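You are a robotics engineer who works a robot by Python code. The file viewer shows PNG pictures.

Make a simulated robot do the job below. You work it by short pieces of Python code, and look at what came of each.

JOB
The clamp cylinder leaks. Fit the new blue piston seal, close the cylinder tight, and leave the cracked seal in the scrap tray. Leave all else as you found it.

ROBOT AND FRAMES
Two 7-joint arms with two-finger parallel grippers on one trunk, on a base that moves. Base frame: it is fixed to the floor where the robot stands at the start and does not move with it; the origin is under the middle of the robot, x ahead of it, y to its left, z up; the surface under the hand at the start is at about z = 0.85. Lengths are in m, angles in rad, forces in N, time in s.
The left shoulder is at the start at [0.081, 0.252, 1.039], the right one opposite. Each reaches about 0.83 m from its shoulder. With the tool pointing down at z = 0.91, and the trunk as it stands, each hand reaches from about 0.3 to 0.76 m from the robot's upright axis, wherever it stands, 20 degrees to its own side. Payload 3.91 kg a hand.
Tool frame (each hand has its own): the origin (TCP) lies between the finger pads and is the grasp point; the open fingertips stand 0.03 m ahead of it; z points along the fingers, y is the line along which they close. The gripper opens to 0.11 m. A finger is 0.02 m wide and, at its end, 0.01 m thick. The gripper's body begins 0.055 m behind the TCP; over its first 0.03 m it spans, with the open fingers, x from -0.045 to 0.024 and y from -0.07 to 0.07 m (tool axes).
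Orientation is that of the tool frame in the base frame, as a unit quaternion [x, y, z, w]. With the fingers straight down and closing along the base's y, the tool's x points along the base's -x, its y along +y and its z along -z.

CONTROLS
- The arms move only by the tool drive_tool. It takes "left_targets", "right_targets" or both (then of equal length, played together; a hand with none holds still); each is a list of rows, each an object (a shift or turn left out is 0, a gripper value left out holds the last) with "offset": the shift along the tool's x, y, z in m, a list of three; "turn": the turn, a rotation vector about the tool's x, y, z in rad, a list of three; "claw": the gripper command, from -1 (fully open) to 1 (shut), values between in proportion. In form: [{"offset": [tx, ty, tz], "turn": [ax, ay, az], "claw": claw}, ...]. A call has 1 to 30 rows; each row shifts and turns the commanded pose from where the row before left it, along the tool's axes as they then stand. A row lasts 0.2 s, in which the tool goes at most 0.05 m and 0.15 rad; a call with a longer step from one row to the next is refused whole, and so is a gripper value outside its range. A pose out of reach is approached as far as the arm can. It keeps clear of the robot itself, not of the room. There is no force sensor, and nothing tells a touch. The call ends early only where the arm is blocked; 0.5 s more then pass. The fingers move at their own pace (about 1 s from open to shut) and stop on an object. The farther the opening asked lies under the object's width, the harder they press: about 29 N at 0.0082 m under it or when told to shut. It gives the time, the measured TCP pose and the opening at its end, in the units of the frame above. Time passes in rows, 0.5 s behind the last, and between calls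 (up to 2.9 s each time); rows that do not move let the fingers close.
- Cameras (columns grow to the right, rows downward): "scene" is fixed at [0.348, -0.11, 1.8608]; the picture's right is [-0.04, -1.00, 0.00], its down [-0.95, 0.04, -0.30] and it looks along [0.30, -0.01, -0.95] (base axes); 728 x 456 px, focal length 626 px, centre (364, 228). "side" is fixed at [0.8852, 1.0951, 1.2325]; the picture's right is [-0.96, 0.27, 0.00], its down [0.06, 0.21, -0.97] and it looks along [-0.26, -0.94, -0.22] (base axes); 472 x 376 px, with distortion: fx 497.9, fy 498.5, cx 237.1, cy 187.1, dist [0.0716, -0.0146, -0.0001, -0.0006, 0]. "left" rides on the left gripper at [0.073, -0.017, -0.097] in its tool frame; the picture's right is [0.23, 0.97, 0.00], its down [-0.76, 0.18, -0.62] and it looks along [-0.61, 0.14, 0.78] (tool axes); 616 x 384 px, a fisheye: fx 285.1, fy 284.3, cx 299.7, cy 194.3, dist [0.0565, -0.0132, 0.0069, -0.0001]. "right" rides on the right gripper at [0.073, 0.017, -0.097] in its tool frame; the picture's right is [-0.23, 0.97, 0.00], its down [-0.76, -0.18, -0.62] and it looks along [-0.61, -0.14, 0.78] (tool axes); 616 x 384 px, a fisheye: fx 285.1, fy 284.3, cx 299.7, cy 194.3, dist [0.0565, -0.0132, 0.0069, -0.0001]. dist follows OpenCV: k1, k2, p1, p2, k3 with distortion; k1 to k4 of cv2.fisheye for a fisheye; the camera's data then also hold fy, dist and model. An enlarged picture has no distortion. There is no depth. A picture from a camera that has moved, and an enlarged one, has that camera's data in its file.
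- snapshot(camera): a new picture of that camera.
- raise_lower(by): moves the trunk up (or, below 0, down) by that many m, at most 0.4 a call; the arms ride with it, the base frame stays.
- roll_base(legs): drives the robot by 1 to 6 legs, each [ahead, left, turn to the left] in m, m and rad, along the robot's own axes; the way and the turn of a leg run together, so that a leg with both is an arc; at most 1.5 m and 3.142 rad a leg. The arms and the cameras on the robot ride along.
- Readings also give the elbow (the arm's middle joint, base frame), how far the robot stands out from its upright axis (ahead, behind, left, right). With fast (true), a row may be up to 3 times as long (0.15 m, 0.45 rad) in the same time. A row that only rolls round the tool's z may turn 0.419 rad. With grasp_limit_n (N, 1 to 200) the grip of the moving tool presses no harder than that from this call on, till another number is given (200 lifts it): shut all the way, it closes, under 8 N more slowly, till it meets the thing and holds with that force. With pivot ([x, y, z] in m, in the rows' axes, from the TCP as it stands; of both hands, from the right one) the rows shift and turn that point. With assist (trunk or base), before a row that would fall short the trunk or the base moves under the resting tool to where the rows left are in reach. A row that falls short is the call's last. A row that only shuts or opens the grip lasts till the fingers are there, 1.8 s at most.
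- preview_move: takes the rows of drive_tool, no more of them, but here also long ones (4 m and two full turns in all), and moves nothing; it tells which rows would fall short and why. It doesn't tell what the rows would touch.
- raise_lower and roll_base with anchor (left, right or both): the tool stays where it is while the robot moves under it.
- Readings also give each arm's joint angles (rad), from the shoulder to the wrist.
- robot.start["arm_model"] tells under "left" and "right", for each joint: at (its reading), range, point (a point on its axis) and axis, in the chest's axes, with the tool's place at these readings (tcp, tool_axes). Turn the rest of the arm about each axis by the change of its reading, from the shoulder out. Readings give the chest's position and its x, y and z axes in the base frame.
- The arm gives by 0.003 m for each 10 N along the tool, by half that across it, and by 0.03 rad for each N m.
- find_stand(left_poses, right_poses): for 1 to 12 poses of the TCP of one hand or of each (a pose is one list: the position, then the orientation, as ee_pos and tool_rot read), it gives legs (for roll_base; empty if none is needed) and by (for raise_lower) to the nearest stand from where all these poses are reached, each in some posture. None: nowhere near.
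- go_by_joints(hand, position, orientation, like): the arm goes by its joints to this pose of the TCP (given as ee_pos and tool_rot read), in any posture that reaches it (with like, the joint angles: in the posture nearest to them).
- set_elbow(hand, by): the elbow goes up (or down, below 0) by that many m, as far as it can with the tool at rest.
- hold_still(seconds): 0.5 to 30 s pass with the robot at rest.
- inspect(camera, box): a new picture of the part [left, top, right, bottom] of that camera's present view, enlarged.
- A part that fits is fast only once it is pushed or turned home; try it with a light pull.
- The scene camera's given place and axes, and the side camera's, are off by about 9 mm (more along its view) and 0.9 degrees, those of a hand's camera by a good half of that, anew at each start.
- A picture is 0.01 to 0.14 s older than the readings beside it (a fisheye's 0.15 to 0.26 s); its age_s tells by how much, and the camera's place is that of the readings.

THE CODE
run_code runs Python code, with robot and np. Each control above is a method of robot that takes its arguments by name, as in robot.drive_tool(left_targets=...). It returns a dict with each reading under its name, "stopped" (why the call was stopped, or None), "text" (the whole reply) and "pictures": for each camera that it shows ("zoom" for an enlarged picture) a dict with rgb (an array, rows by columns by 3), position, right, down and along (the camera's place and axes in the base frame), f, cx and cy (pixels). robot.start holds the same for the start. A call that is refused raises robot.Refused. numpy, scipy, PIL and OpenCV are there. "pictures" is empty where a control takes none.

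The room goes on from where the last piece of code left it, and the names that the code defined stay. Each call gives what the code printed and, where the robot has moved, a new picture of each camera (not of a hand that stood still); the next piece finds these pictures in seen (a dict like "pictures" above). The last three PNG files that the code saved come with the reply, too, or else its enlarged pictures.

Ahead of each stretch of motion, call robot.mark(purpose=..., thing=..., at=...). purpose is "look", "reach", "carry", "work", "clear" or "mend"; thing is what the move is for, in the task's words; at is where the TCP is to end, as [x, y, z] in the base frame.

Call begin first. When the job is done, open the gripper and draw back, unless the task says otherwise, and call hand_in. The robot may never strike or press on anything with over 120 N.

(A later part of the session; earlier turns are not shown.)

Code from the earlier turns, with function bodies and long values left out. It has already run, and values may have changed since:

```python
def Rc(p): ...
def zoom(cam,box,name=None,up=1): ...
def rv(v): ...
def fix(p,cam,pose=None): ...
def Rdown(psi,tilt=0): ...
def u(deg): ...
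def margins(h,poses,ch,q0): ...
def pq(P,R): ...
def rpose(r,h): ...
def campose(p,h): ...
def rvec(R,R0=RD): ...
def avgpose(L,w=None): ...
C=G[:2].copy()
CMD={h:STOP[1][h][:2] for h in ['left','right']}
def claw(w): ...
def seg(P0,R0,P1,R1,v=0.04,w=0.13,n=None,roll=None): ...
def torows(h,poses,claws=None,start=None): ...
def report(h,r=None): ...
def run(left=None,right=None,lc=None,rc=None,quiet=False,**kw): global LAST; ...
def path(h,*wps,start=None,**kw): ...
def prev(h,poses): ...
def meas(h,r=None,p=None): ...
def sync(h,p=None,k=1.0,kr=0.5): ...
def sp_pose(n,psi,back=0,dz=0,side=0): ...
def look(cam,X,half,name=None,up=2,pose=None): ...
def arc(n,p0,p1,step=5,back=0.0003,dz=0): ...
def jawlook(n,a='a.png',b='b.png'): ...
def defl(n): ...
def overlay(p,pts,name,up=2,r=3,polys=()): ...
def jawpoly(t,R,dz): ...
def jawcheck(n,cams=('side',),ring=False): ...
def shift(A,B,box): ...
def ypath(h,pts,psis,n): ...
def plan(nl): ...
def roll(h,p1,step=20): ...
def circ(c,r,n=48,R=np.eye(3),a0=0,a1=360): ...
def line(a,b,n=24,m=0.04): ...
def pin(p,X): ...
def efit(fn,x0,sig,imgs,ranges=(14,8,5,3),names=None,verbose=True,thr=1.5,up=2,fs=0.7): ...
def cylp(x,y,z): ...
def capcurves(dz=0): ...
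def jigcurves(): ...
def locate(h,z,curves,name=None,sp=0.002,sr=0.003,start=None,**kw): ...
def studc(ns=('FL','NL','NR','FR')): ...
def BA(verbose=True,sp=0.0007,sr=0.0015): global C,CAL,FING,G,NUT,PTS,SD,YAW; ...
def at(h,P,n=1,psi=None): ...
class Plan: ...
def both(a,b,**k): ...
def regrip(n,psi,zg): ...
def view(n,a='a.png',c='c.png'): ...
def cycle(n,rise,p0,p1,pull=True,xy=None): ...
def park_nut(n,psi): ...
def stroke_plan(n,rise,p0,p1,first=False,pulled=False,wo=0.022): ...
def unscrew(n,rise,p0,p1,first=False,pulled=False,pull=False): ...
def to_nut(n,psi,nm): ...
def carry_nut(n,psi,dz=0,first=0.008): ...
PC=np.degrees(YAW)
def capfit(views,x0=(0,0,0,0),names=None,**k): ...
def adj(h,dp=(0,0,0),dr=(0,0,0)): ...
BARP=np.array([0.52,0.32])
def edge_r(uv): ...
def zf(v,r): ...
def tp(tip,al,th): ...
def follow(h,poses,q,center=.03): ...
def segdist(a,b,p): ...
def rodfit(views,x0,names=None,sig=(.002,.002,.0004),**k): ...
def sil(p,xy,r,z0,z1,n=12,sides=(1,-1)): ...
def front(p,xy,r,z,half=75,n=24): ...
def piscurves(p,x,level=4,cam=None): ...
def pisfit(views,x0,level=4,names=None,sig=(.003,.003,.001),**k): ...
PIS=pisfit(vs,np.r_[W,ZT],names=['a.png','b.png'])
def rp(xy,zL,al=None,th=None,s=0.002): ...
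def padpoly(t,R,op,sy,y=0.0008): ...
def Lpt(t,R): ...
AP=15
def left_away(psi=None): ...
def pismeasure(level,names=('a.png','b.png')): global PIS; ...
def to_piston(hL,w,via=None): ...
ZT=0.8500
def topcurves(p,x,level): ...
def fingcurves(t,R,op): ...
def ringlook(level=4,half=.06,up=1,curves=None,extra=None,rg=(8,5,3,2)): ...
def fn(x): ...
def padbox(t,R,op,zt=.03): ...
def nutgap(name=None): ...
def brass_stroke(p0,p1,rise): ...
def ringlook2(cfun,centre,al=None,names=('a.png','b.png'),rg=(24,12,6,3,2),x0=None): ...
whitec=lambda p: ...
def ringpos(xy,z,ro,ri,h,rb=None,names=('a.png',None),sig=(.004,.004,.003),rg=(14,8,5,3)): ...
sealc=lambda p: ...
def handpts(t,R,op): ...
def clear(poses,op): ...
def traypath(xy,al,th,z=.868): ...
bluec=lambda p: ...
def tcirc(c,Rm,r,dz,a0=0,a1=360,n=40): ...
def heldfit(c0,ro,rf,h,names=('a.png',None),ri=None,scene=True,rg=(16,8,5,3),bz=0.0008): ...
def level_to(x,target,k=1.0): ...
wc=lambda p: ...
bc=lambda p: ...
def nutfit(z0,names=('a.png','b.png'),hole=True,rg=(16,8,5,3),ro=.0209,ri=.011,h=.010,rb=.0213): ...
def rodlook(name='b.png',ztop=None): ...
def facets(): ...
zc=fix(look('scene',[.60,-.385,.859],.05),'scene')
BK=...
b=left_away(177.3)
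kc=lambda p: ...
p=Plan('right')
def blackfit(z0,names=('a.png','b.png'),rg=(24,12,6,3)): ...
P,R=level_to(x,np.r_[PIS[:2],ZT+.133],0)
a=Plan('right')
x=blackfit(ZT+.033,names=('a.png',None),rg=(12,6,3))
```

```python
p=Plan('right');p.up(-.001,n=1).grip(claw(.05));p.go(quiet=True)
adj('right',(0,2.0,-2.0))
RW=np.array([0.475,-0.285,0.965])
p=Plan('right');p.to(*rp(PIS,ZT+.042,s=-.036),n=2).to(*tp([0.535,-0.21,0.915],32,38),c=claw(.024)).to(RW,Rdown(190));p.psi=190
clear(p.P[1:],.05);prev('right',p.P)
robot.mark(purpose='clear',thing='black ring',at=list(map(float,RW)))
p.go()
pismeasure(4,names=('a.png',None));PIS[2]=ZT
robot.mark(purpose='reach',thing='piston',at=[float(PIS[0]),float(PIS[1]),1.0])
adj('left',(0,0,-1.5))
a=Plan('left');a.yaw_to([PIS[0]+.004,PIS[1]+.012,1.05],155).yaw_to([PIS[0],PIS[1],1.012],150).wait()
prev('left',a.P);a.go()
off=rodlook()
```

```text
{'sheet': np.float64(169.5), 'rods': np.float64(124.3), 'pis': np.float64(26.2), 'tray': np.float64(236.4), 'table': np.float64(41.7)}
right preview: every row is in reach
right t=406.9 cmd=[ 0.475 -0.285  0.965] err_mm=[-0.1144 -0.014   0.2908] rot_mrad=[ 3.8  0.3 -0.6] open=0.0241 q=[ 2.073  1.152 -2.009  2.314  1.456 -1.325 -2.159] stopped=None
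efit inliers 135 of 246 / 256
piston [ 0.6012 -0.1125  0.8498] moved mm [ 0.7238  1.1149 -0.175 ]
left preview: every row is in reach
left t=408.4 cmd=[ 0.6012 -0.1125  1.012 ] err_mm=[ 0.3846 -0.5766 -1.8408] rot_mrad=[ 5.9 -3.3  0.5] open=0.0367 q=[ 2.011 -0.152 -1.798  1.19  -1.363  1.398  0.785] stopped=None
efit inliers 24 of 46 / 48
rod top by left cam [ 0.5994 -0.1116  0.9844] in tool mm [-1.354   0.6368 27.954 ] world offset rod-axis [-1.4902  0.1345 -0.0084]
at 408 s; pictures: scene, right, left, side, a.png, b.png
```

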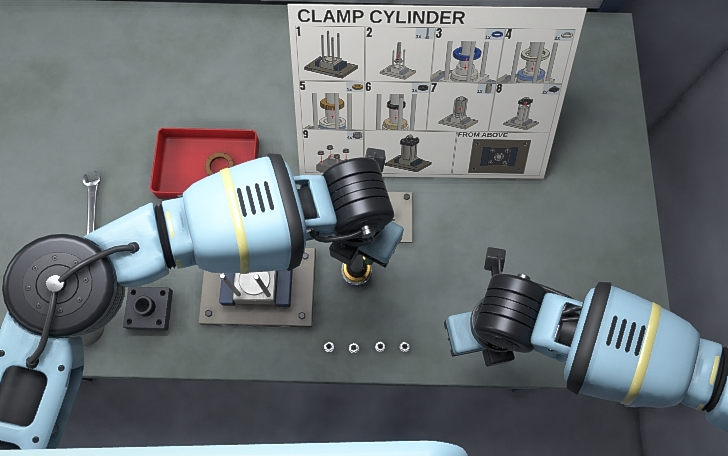

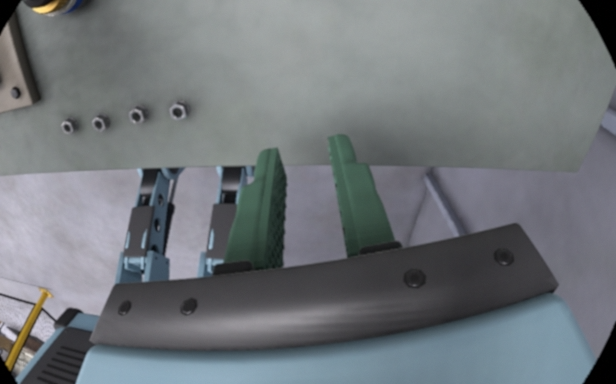

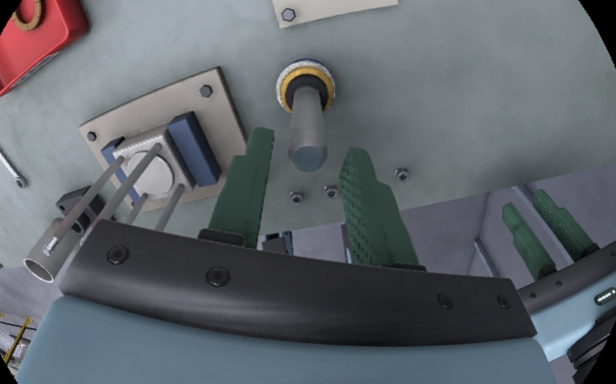

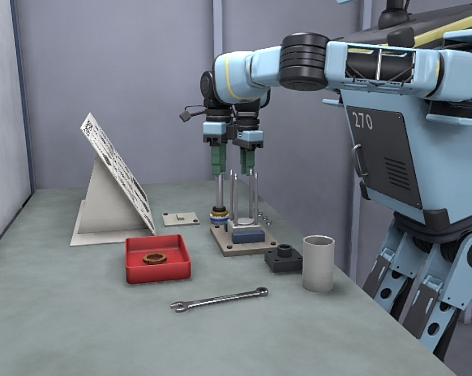

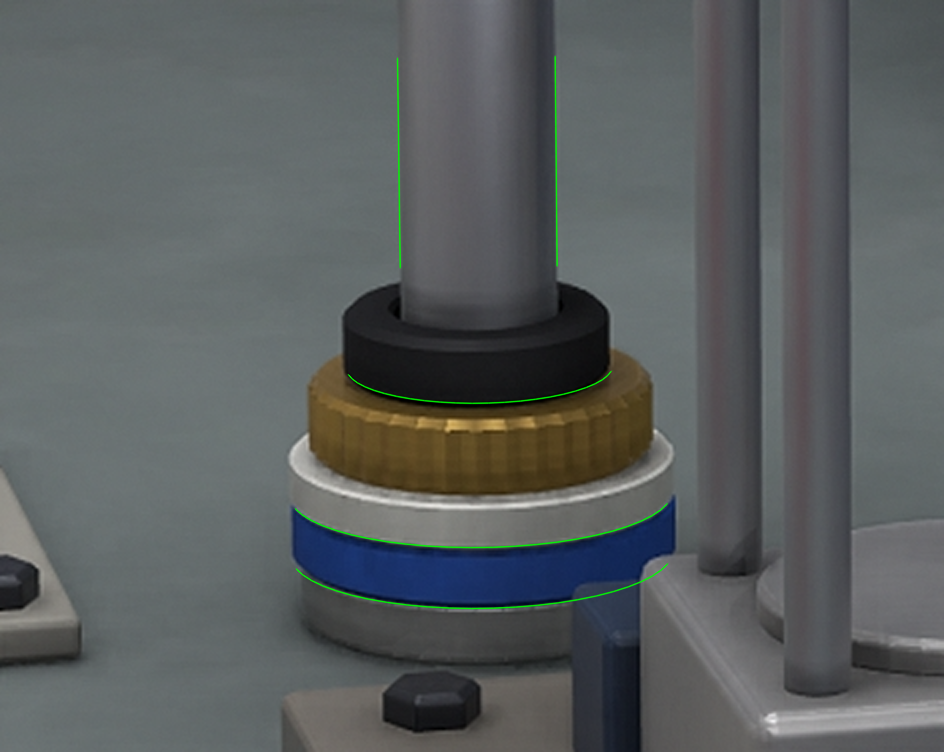

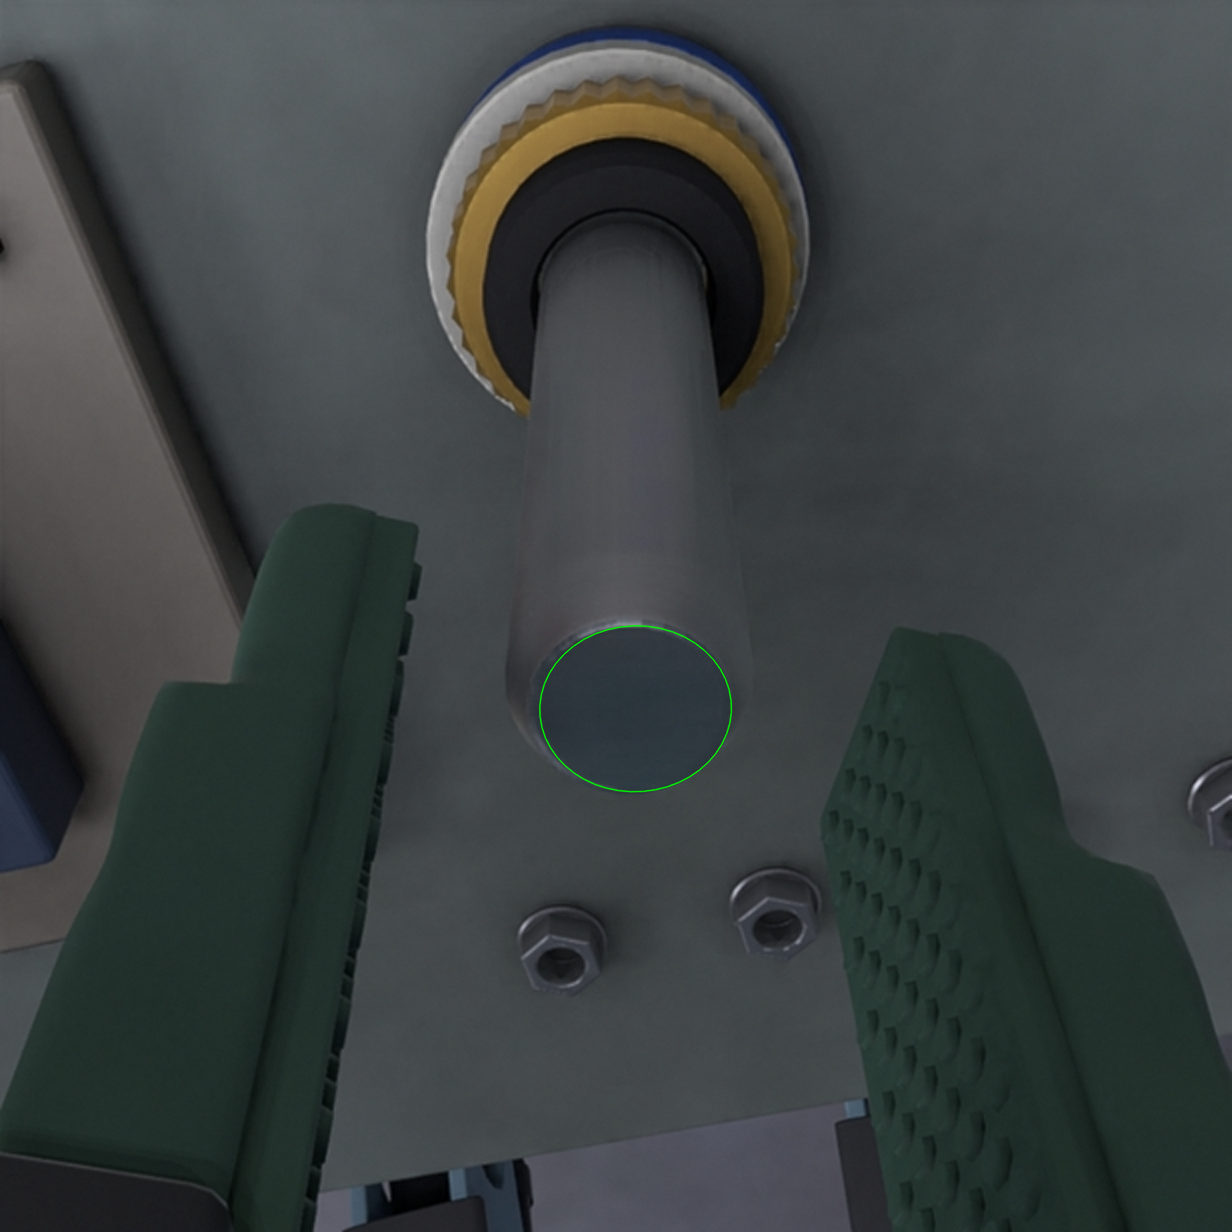

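```python
adj('left',(1.1,0,0))
p=Plan('left');p.to([PIS[0],PIS[1],0.9995],n=1).grip(1);p.go()
robot.mark(purpose='carry',thing='piston',at=[float(C[0]),float(C[1]),1.049])
p=Plan('left');p.up(.015,n=1).yaw_to([PIS[0],PIS[1]+.005,1.16],128).yaw_to([PIS[0]-.005,PIS[1]+.05,1.188],115).yaw_to([C[0],C[1]-.02,1.188],PC+95,v=.035).yaw_to([C[0],C[1],1.184],PC+90).z(1.174,n=1).wait()
prev('left',p.P);p.go()
def pisfit(z0,names=('a.png','b.png'),rg=(24,12,6,3)):
    """held piston: bottom centre and tilt from the side view, the left camera and the scene view"""
    c0=np.r_[C,z0];zs=fix(look('side',c0+[0,0,.05],.10),'side')
    zl=zoom('left',[215,20,395,200]);tt=locate('left',zl,studc(('FR','NR'))+jigcurves(),None,ranges=(12,6,4,2));pl=fix(zl,'left',tt)
    def fn(x):
        Rm=rv([x[3],x[4],0]);c=x[:3];T=lambda cs:[c+(q-np.r_[c[:2],0])@Rm.T for q in cs]
        return [(zs,T(sil(zs,c[:2],.010,.048,.105,20)+[front(zs,c[:2],.0234,.0005,60),front(zs,c[:2],.02455,.0163,60)])),
                (pl,T(sil(pl,c[:2],.010,.06,.11,12)+[front(pl,c[:2],.0209,.0322,90),circ([*c[:2],.134],.0077,24),front(pl,c[:2],.0162,.041,100)]))]
    x=efit(fn,np.r_[c0,0,0],[.003]*3+[.02]*2,[zs,zl],names=list(names),ranges=rg)
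    print('piston bottom rel. C mm',(x[:2]-C)*1e3,'z',x[2],'tilt deg',np.degrees(x[3:]));return x
x=pisfit(1.0228)
```

```text
left t=409.1 cmd=[ 0.6012 -0.1125  0.9995] err_mm=[-0.0874 -0.0436 -2.337 ] rot_mrad=[ 3.7 -4.4  0.7] open=0.0195 q=[ 1.991 -0.152 -1.812  1.194 -1.377  1.379  0.791] stopped=None
left preview: every row is in reach
left t=412.0 cmd=[0.5819 0.0475 1.174 ] err_mm=[-0.3784  0.0047 -1.5587] rot_mrad=[-2.1  0.2 -0.3] open=0.0192 q=[ 2.194  0.347 -1.525  1.641 -1.264  1.695 -0.298] stopped=None
efit inliers 83 of 90 / 136
left vision-cmd mm [-1.1975  0.8193  1.8665] mrad [-2.8976 -2.1621 -1.1779]  vision-reading mm [-0.381   1.2291  2.1534]
efit inliers 118 of 175 / 184
piston bottom rel. C mm [-0.622 -4.715] z 1.0253881401296303 tilt deg [-2.8776 -0.2515]
at 412 s; pictures: scene, left, side, a.png, b.png
```

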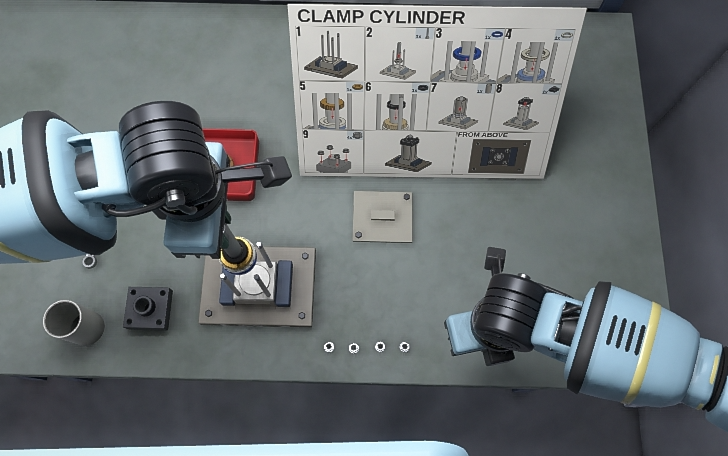

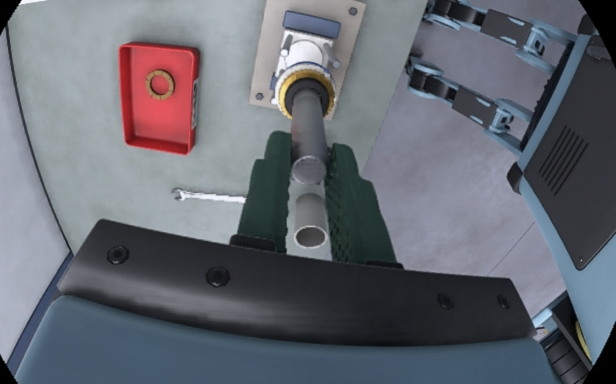

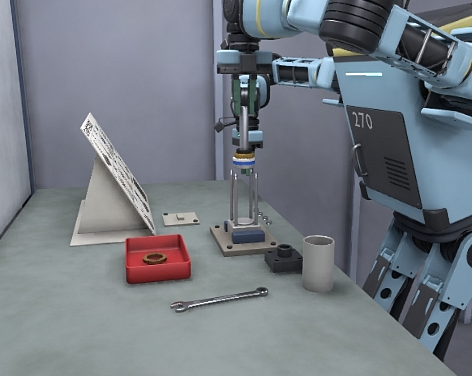

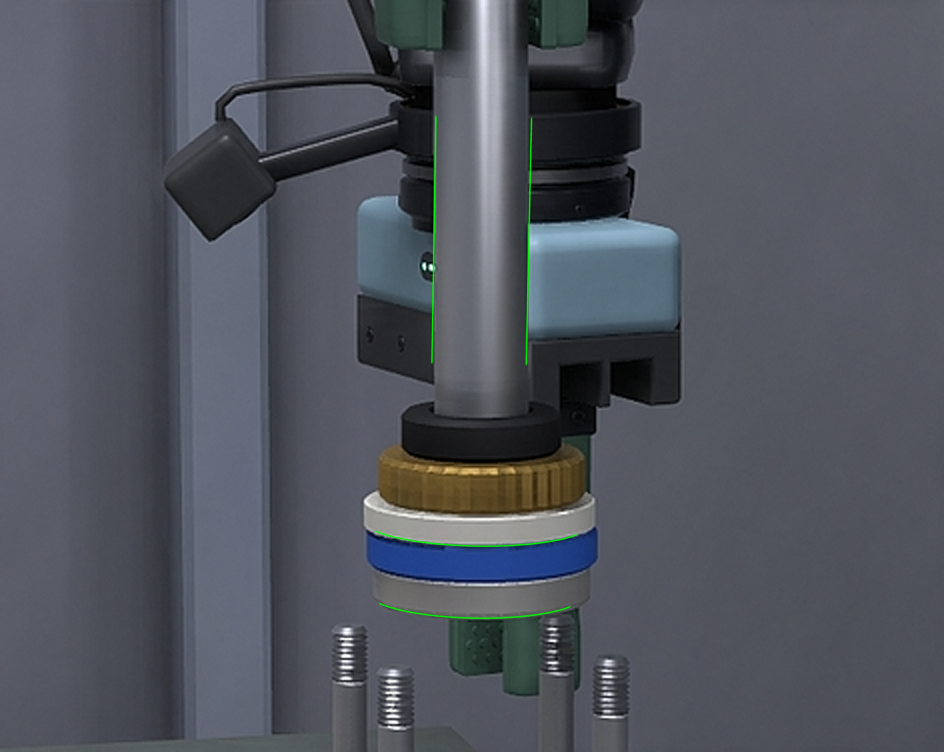

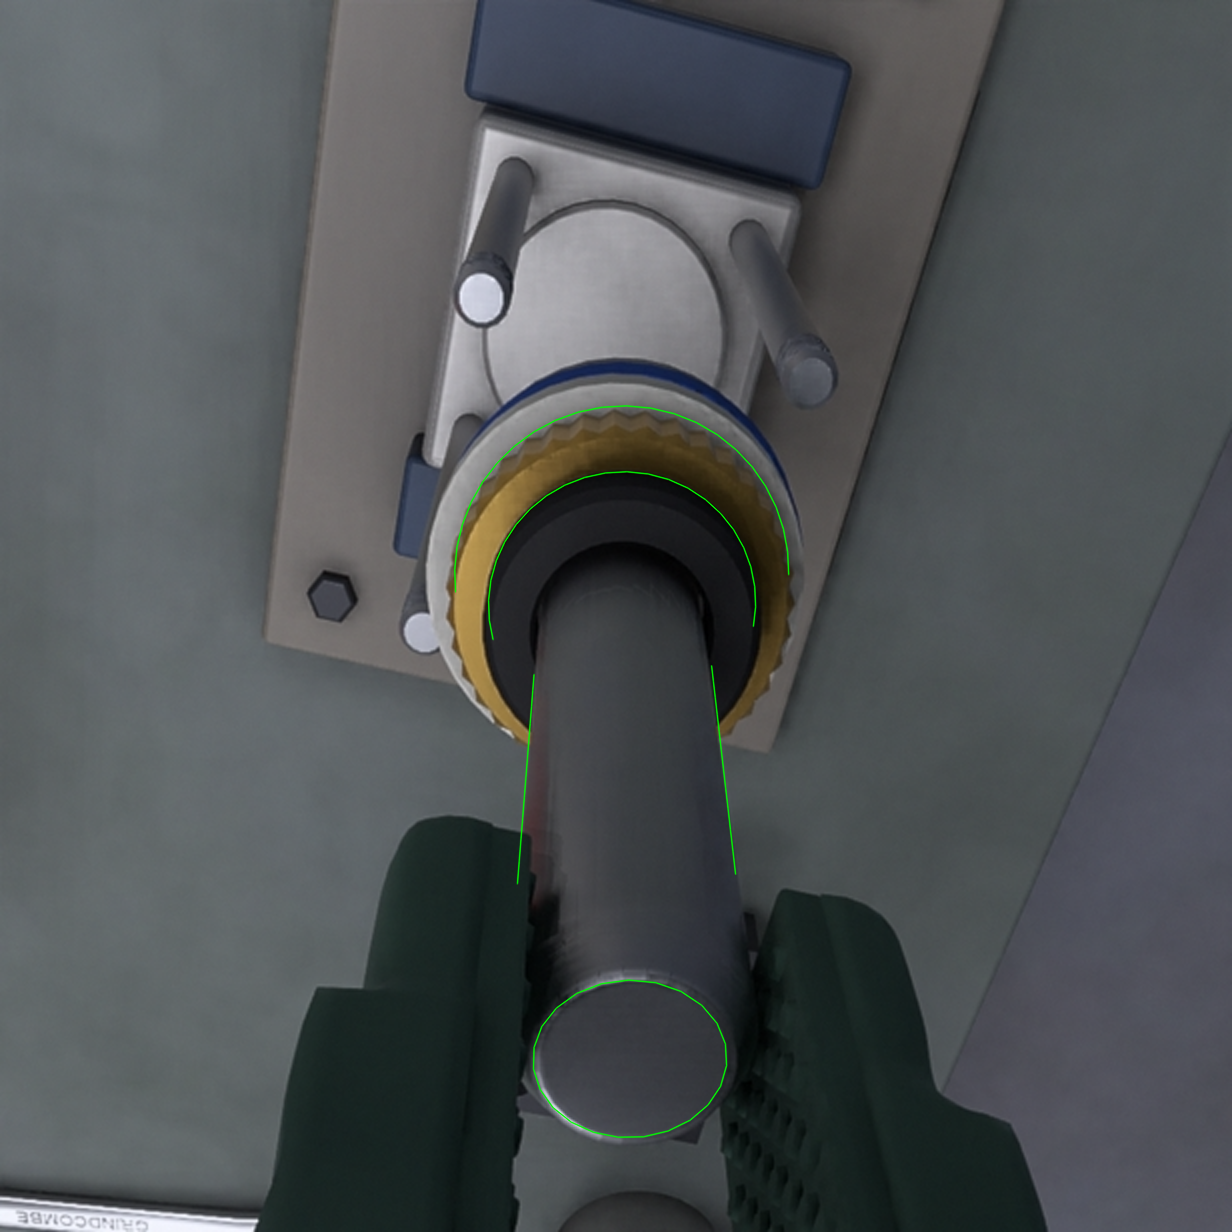

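```python
def pisfit(z0,names=('a.png','b.png'),rg=(12,6,3),xy=None):
    c0=np.r_[C if xy is None else xy,z0];zs=fix(look('side',c0+[0,0,.05],.10),'side');zc=fix(look('scene',c0+[0,0,.03],.055),'scene')
    def fn(x):
        Rm=rv([x[3],x[4],0]);c=x[:3];T=lambda cs:[c+(q-np.r_[c[:2],0])@Rm.T for q in cs]
        return [(zs,T(sil(zs,c[:2],.010,.048,.105,20)+[front(zs,c[:2],.0234,.0005,60),front(zs,c[:2],.02455,.0163,60)])),
                (zc,T(sil(zc,c[:2],.010,.05,.095,12)+[front(zc,c[:2],.0209,.0322,125,40)]))]
    x=efit(fn,np.r_[c0,0,0],[.003]*3+[.02]*2,[zs,zc],names=list(names),ranges=rg)
    print('piston bottom rel. C mm',(x[:2]-C)*1e3,'z',x[2],'tilt deg',np.degrees(x[3:]));return x
x=pisfit(1.025)
```

```text
efit inliers 128 of 146 / 152
piston bottom rel. C mm [-1.1217 -0.7494] z 1.025073537488017 tilt deg [0.0292 0.1638]
at 412 s; pictures: a.png, b.png
```

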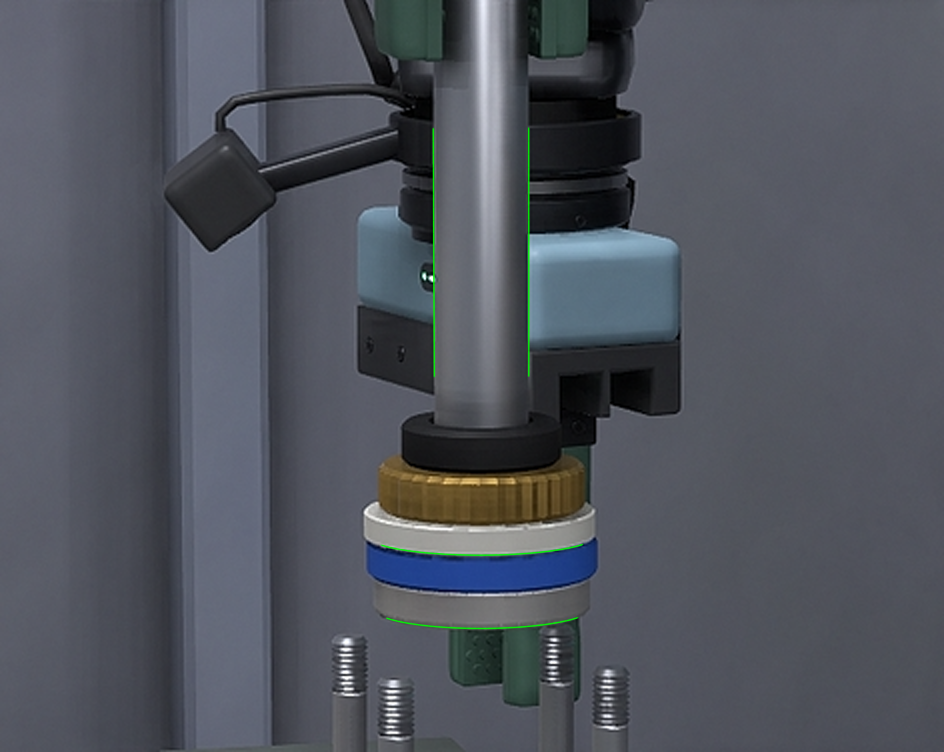

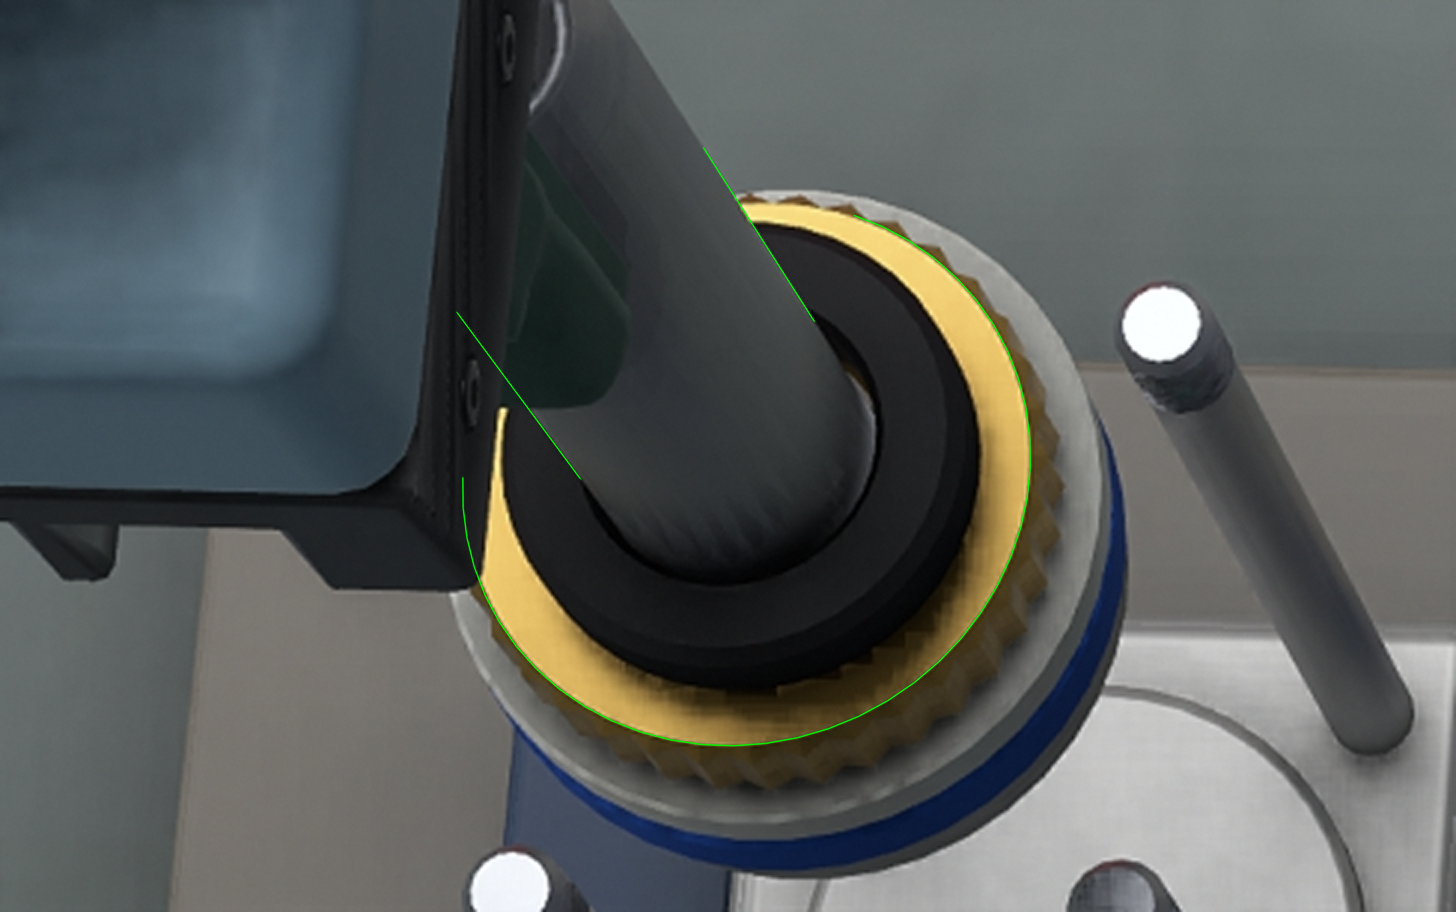

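```python
adj('left',np.r_[(x[:2]-C)*1e3,0.5])
dzb=CMD['left'][0][2]-x[2]
p=Plan('left');p.to([C[0],C[1],1.165],n=1).z(0.915+dzb,v=.026).z(0.9032+dzb,n=1).wait();p.go()
x=pisfit(0.903)
look('side',np.r_[C,.905],.045,'c.png');None
```

```text
left t=414.3 cmd=[0.5819 0.0475 1.0526] err_mm=[ 0.8957  1.04   -1.9774] rot_mrad=[-2.1  0.4  0.1] open=0.0192 q=[ 2.007  0.372 -1.656  1.742 -1.457  1.51  -0.255] stopped=None
efit inliers 104 of 130 / 152
piston bottom rel. C mm [0.034  0.6591] z 0.9023896000172048 tilt deg [0.1586 0.0726]
at 414 s; pictures: scene, left, side, a.png, b.png, c.png
```

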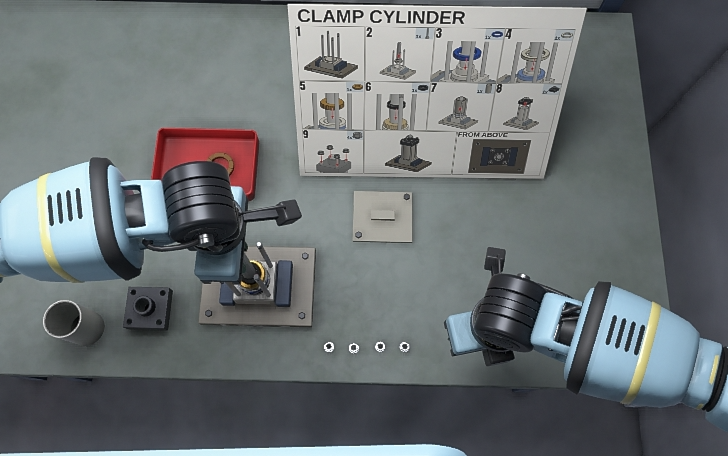

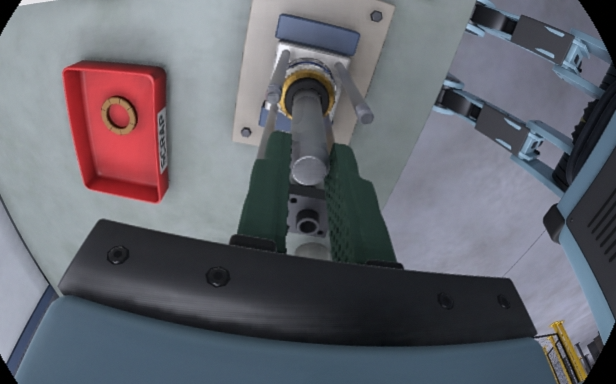

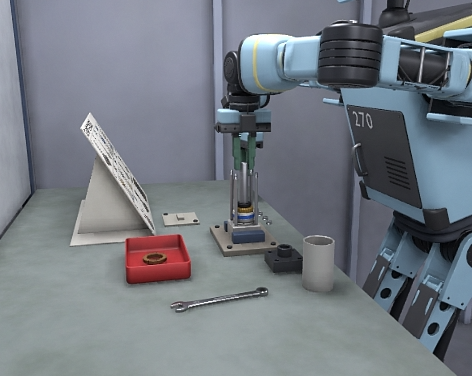

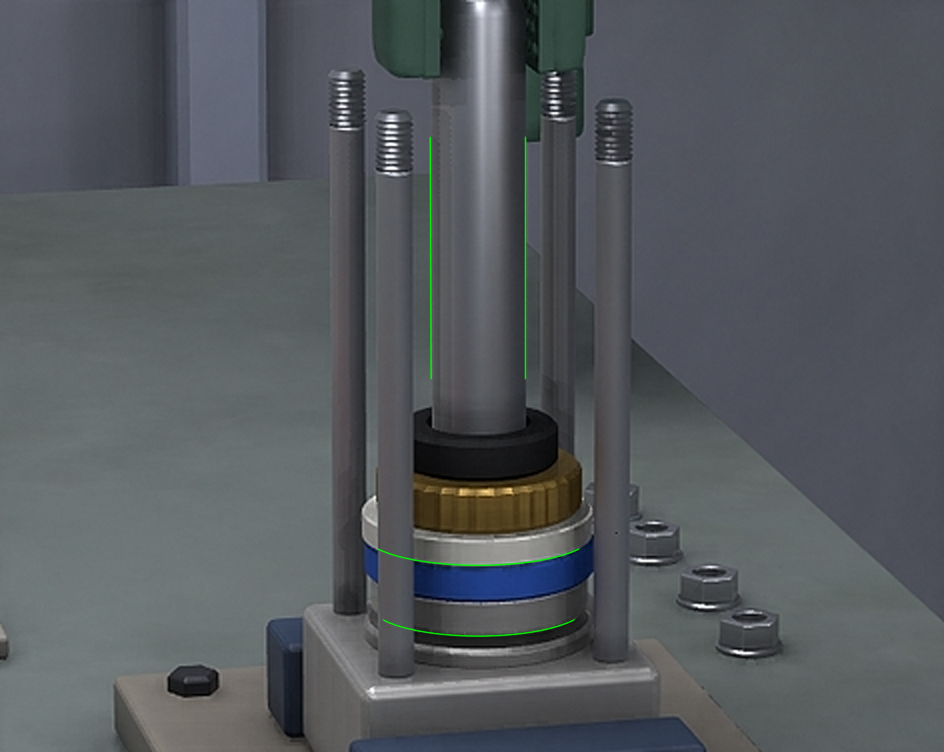

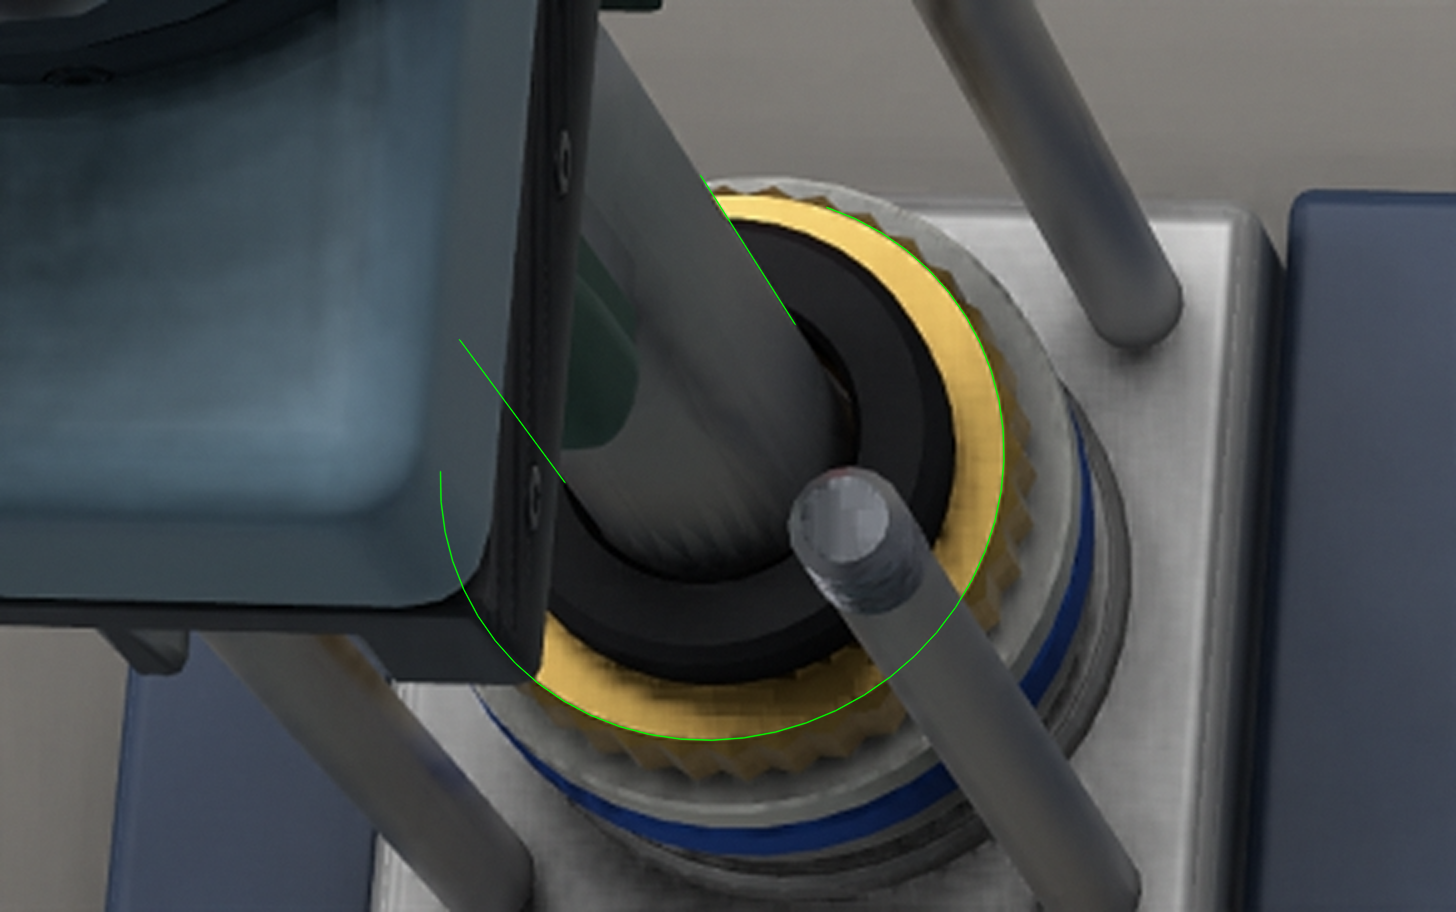

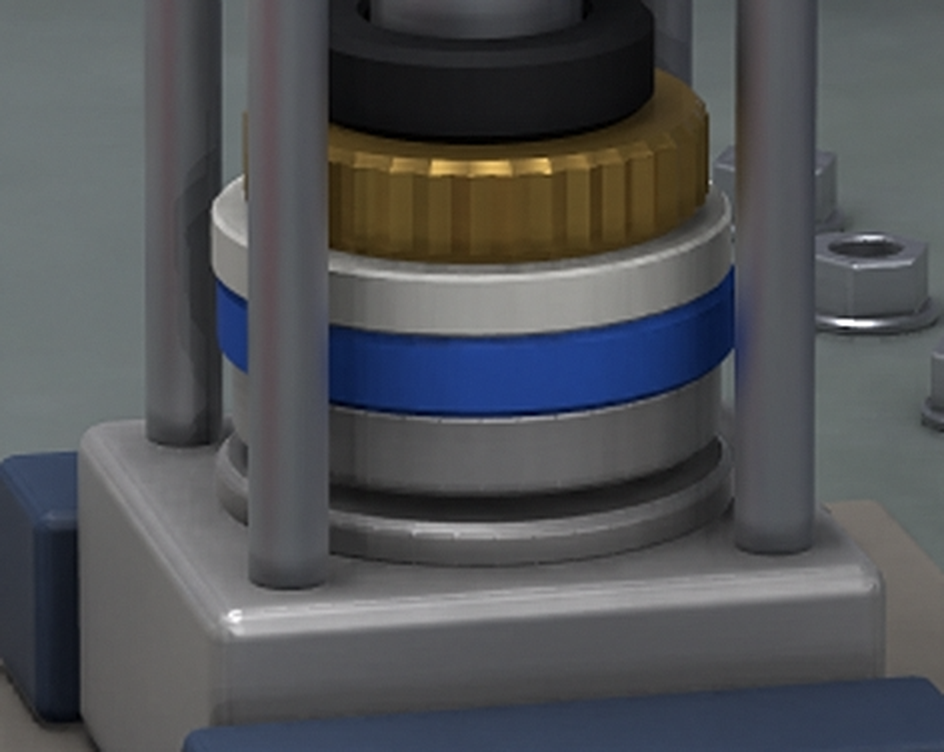

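```python
p=Plan('left');p.to(CMD['left'][0]+[0,-.0006,-.0044],n=2).wait().grip(claw(.034));p.go()
x=pisfit(0.8998,names=(None,None))
zc=fix(look('scene',np.r_[BARP,.939],.06),'scene');zs=fix(look('side',np.r_[BARP,.9],.08),'side')
xb=efit(lambda x:[(zc,[circ(x,.0275),circ(x,.0258)]),(zs,sil(zs,x[:2],.02775,.86,.93)+[circ(x,.0275,20,a0=200,a1=320)])],np.r_[BARP,.939],(.004,.004,.002),[zc,zs],names=['b.png','c.png'],ranges=(24,12,6,3));print('barrel',xb)
assert np.linalg.norm(xb[:2]-BARP)<.004
robot.mark(purpose='reach',thing='barrel',at=[*map(float,xb[:2]),0.945])
p=Plan('left');p.z(1.078,n=1).yaw_to([C[0]-.012,C[1]+.06,1.078],PC+66,c=claw(.074)).yaw_to([*xb[:2],0.99],PC).z(0.972,n=1).wait()
prev('left',p.P);p.go()
zl=zoom('left',[190,40,420,270]);tt=locate('left',zl,[circ(xb,.0275,a0=-50,a1=50),circ(xb,.0275,a0=130,a1=230),circ(xb,.0258,a0=-50,a1=50),circ(xb,.0258,a0=130,a1=230)],'a.png',ranges=(16,8,4,2))
```

```text
left t=415.3 cmd=[0.5819 0.0469 1.0482] err_mm=[ 0.0664  0.8429 -0.9017] rot_mrad=[ 7.1 -3.8  2.5] open=0.0348 q=[ 2.005  0.365 -1.66   1.74  -1.463  1.511 -0.25 ] stopped=None
efit inliers 106 of 129 / 152
piston bottom rel. C mm [0.414  0.0769] z 0.8995323490945417 tilt deg [ 0.4391 -0.4284]
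efit inliers 86 of 115 / 140
barrel [0.5202 0.321  0.9381]
left preview: every row is in reach
left t=418.3 cmd=[0.5202 0.321  0.972 ] err_mm=[ 1.4396 -0.527  -0.0366] rot_mrad=[-0.3 -1.6  2.5] open=0.0745 q=[ 1.855  1.204 -1.712  2.142 -1.663  1.436 -2.243] stopped=None
efit inliers 137 of 144 / 192
left vision-cmd mm [-0.7028  1.3986  3.3095] mrad [-0.8391 -2.2067  2.2679]  vision-reading mm [-1.6657  1.2118  3.31  ]
at 418 s; pictures: scene, left, side, b.png, c.png, a.png
```

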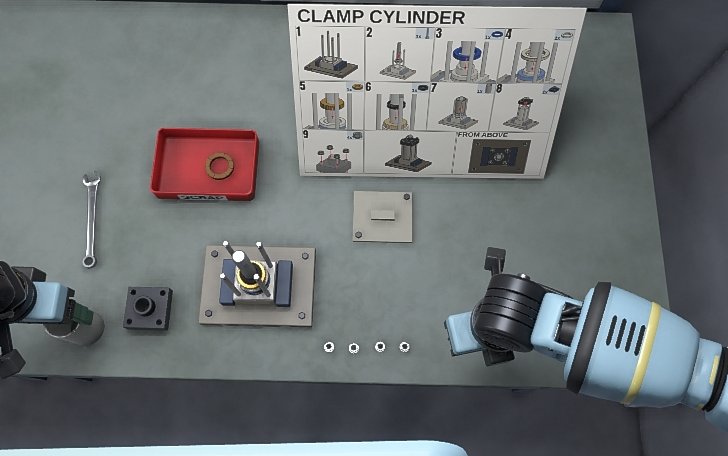

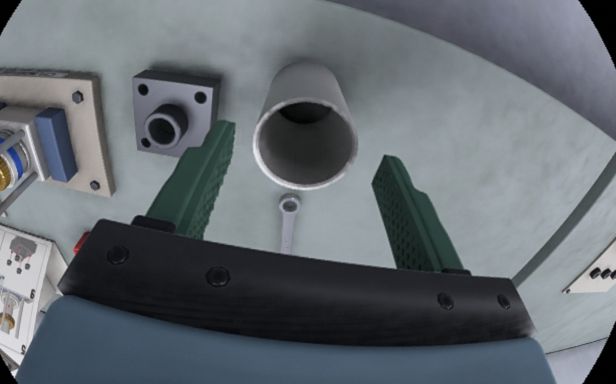

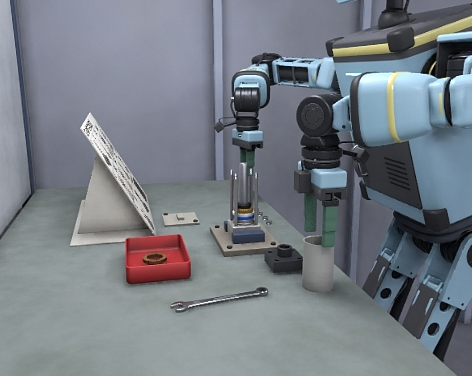

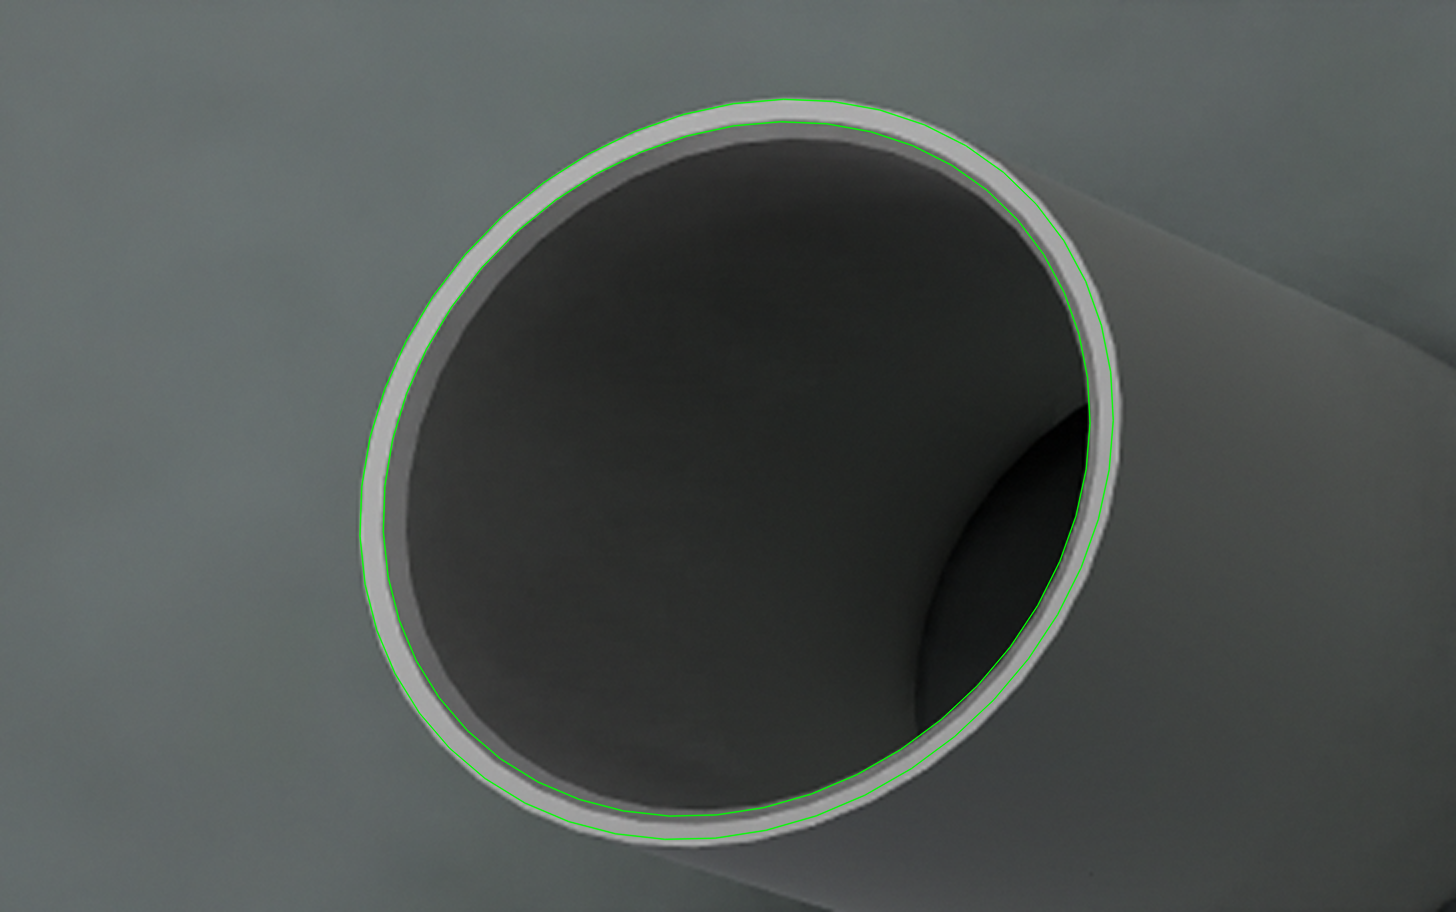

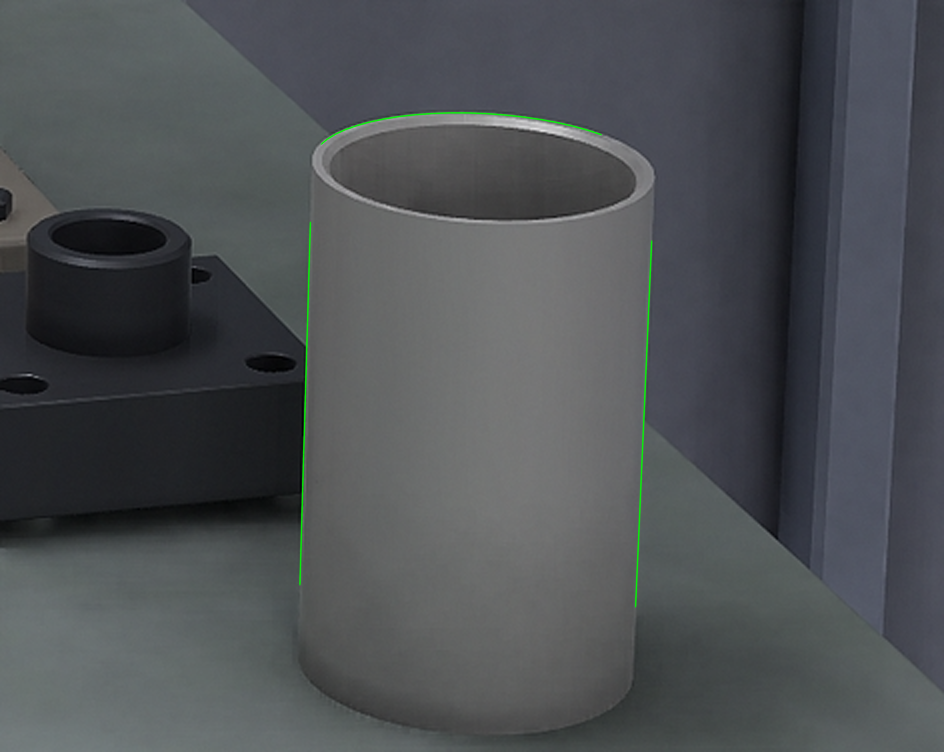

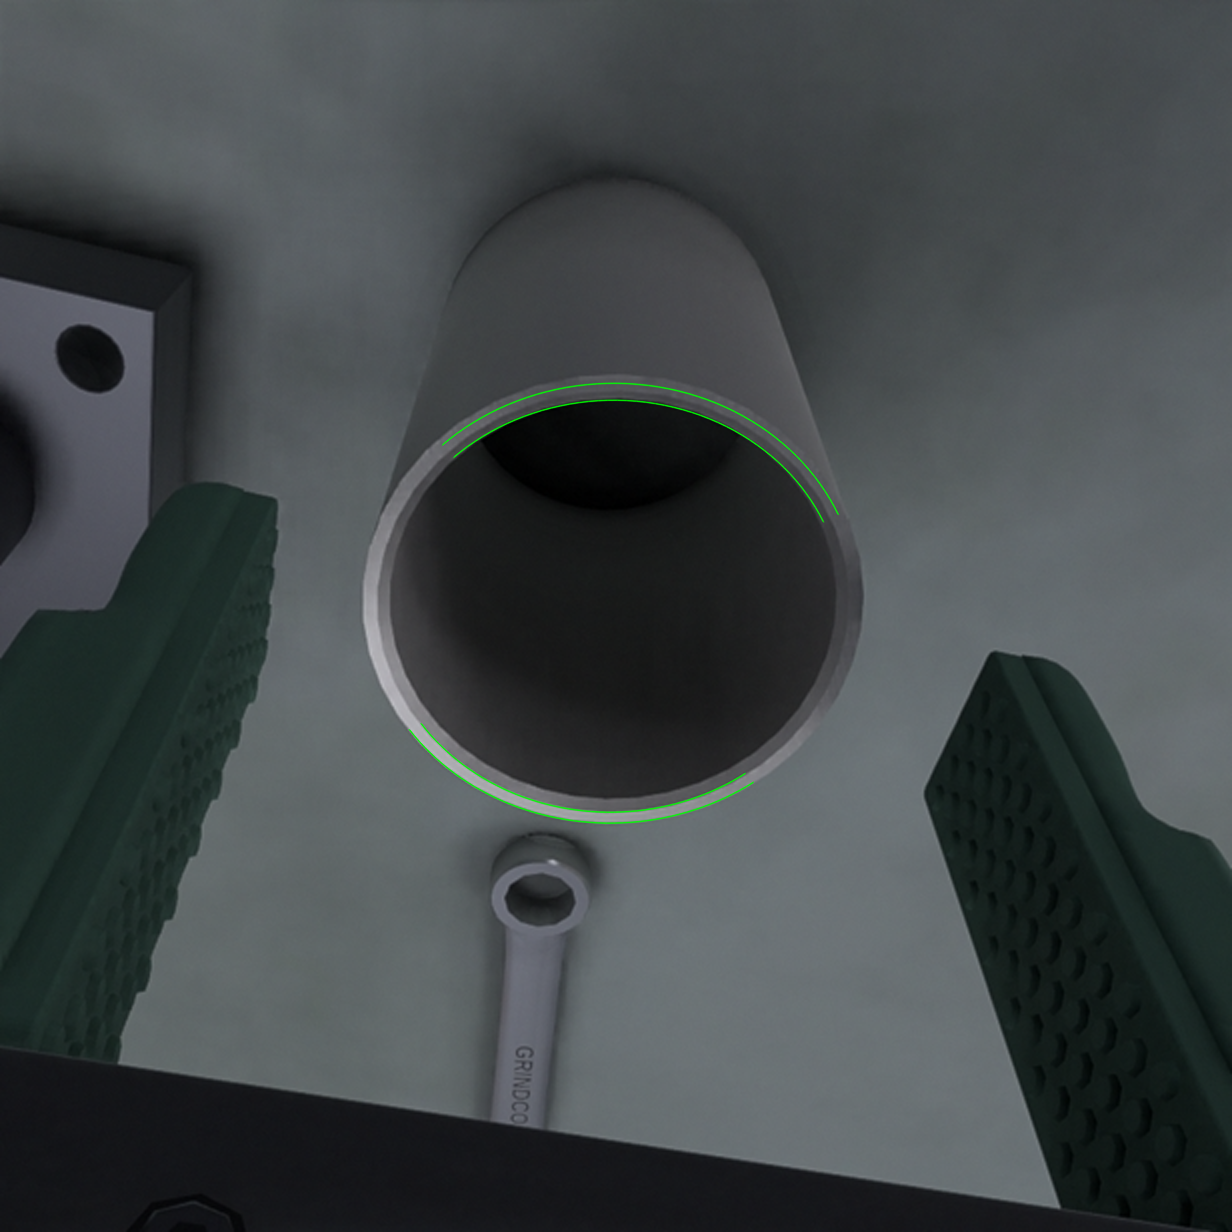

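```python
adj('left',(0.3,1.2,0.5))
p=Plan('left');p.to([xb[0],xb[1]-.0002,0.9452],v=.02).grip(1);p.go()
robot.mark(purpose='carry',thing='barrel',at=[float(C[0]),float(C[1]),0.991])
p=Plan('left');p.up(.02,n=1).to([xb[0]+.02,xb[1]-.06,1.10]).to([C[0]-.015,C[1]+.095,1.15]).to([C[0],C[1],1.148],v=.035).z(1.1165,n=2).wait()
prev('left',p.P);p.go()
HBAR=.0881
def barfit(z0,names=('a.png','b.png'),rg=(24,12,6,3)):
    c0=np.r_[C,z0];zs=fix(look('side',c0+[0,0,.045],.085),'side');zc=fix(look('scene',c0+[0,0,.035],.065),'scene')
    def fn(x):
        Rm=rv([x[3],x[4],0]);c=x[:3];T=lambda cs:[c+(q-np.r_[c[:2],0])@Rm.T for q in cs]
        return [(zs,T(sil(zs,c[:2],.02785,.003,.085,24)+[front(zs,c[:2],.02785,0,60)])),
                (zc,T(sil(zc,c[:2],.02785,.003,.06,16)+[front(zc,c[:2],.02785,0,80,30)]))]
    x=efit(fn,np.r_[c0,0,0],[.003]*3+[.02]*2,[zs,zc],names=list(names),ranges=rg)
    print('barrel bottom rel. C mm',(x[:2]-C)*1e3,'z',x[2],'tilt deg',np.degrees(x[3:]));return x
x=barfit(1.0205)
zoom('left',[190,20,420,250],'c.png',2);None
```

```text
left t=420.1 cmd=[0.5202 0.3208 0.9452] err_mm=[-0.1242 -1.0908 -1.159 ] rot_mrad=[ 1.8 -3.8  4.7] open=0.0549 q=[ 1.834  1.185 -1.773  2.129 -1.717  1.372 -2.224] stopped=None
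left preview: every row is in reach
left t=423.4 cmd=[0.5819 0.0475 1.1165] err_mm=[ 0.2097 -2.5793 -0.3344] rot_mrad=[ 2.2 -3.7  4.8] open=0.0549 q=[ 2.112  0.356 -1.58   1.696 -1.346  1.616 -1.84 ] stopped=None
efit inliers 102 of 109 / 134
barrel bottom rel. C mm [-0.1555 -1.9945] z 1.0227006207398284 tilt deg [ 0.3983 -0.2505]
at 423 s; pictures: scene, left, side, a.png, b.png, c.png
```

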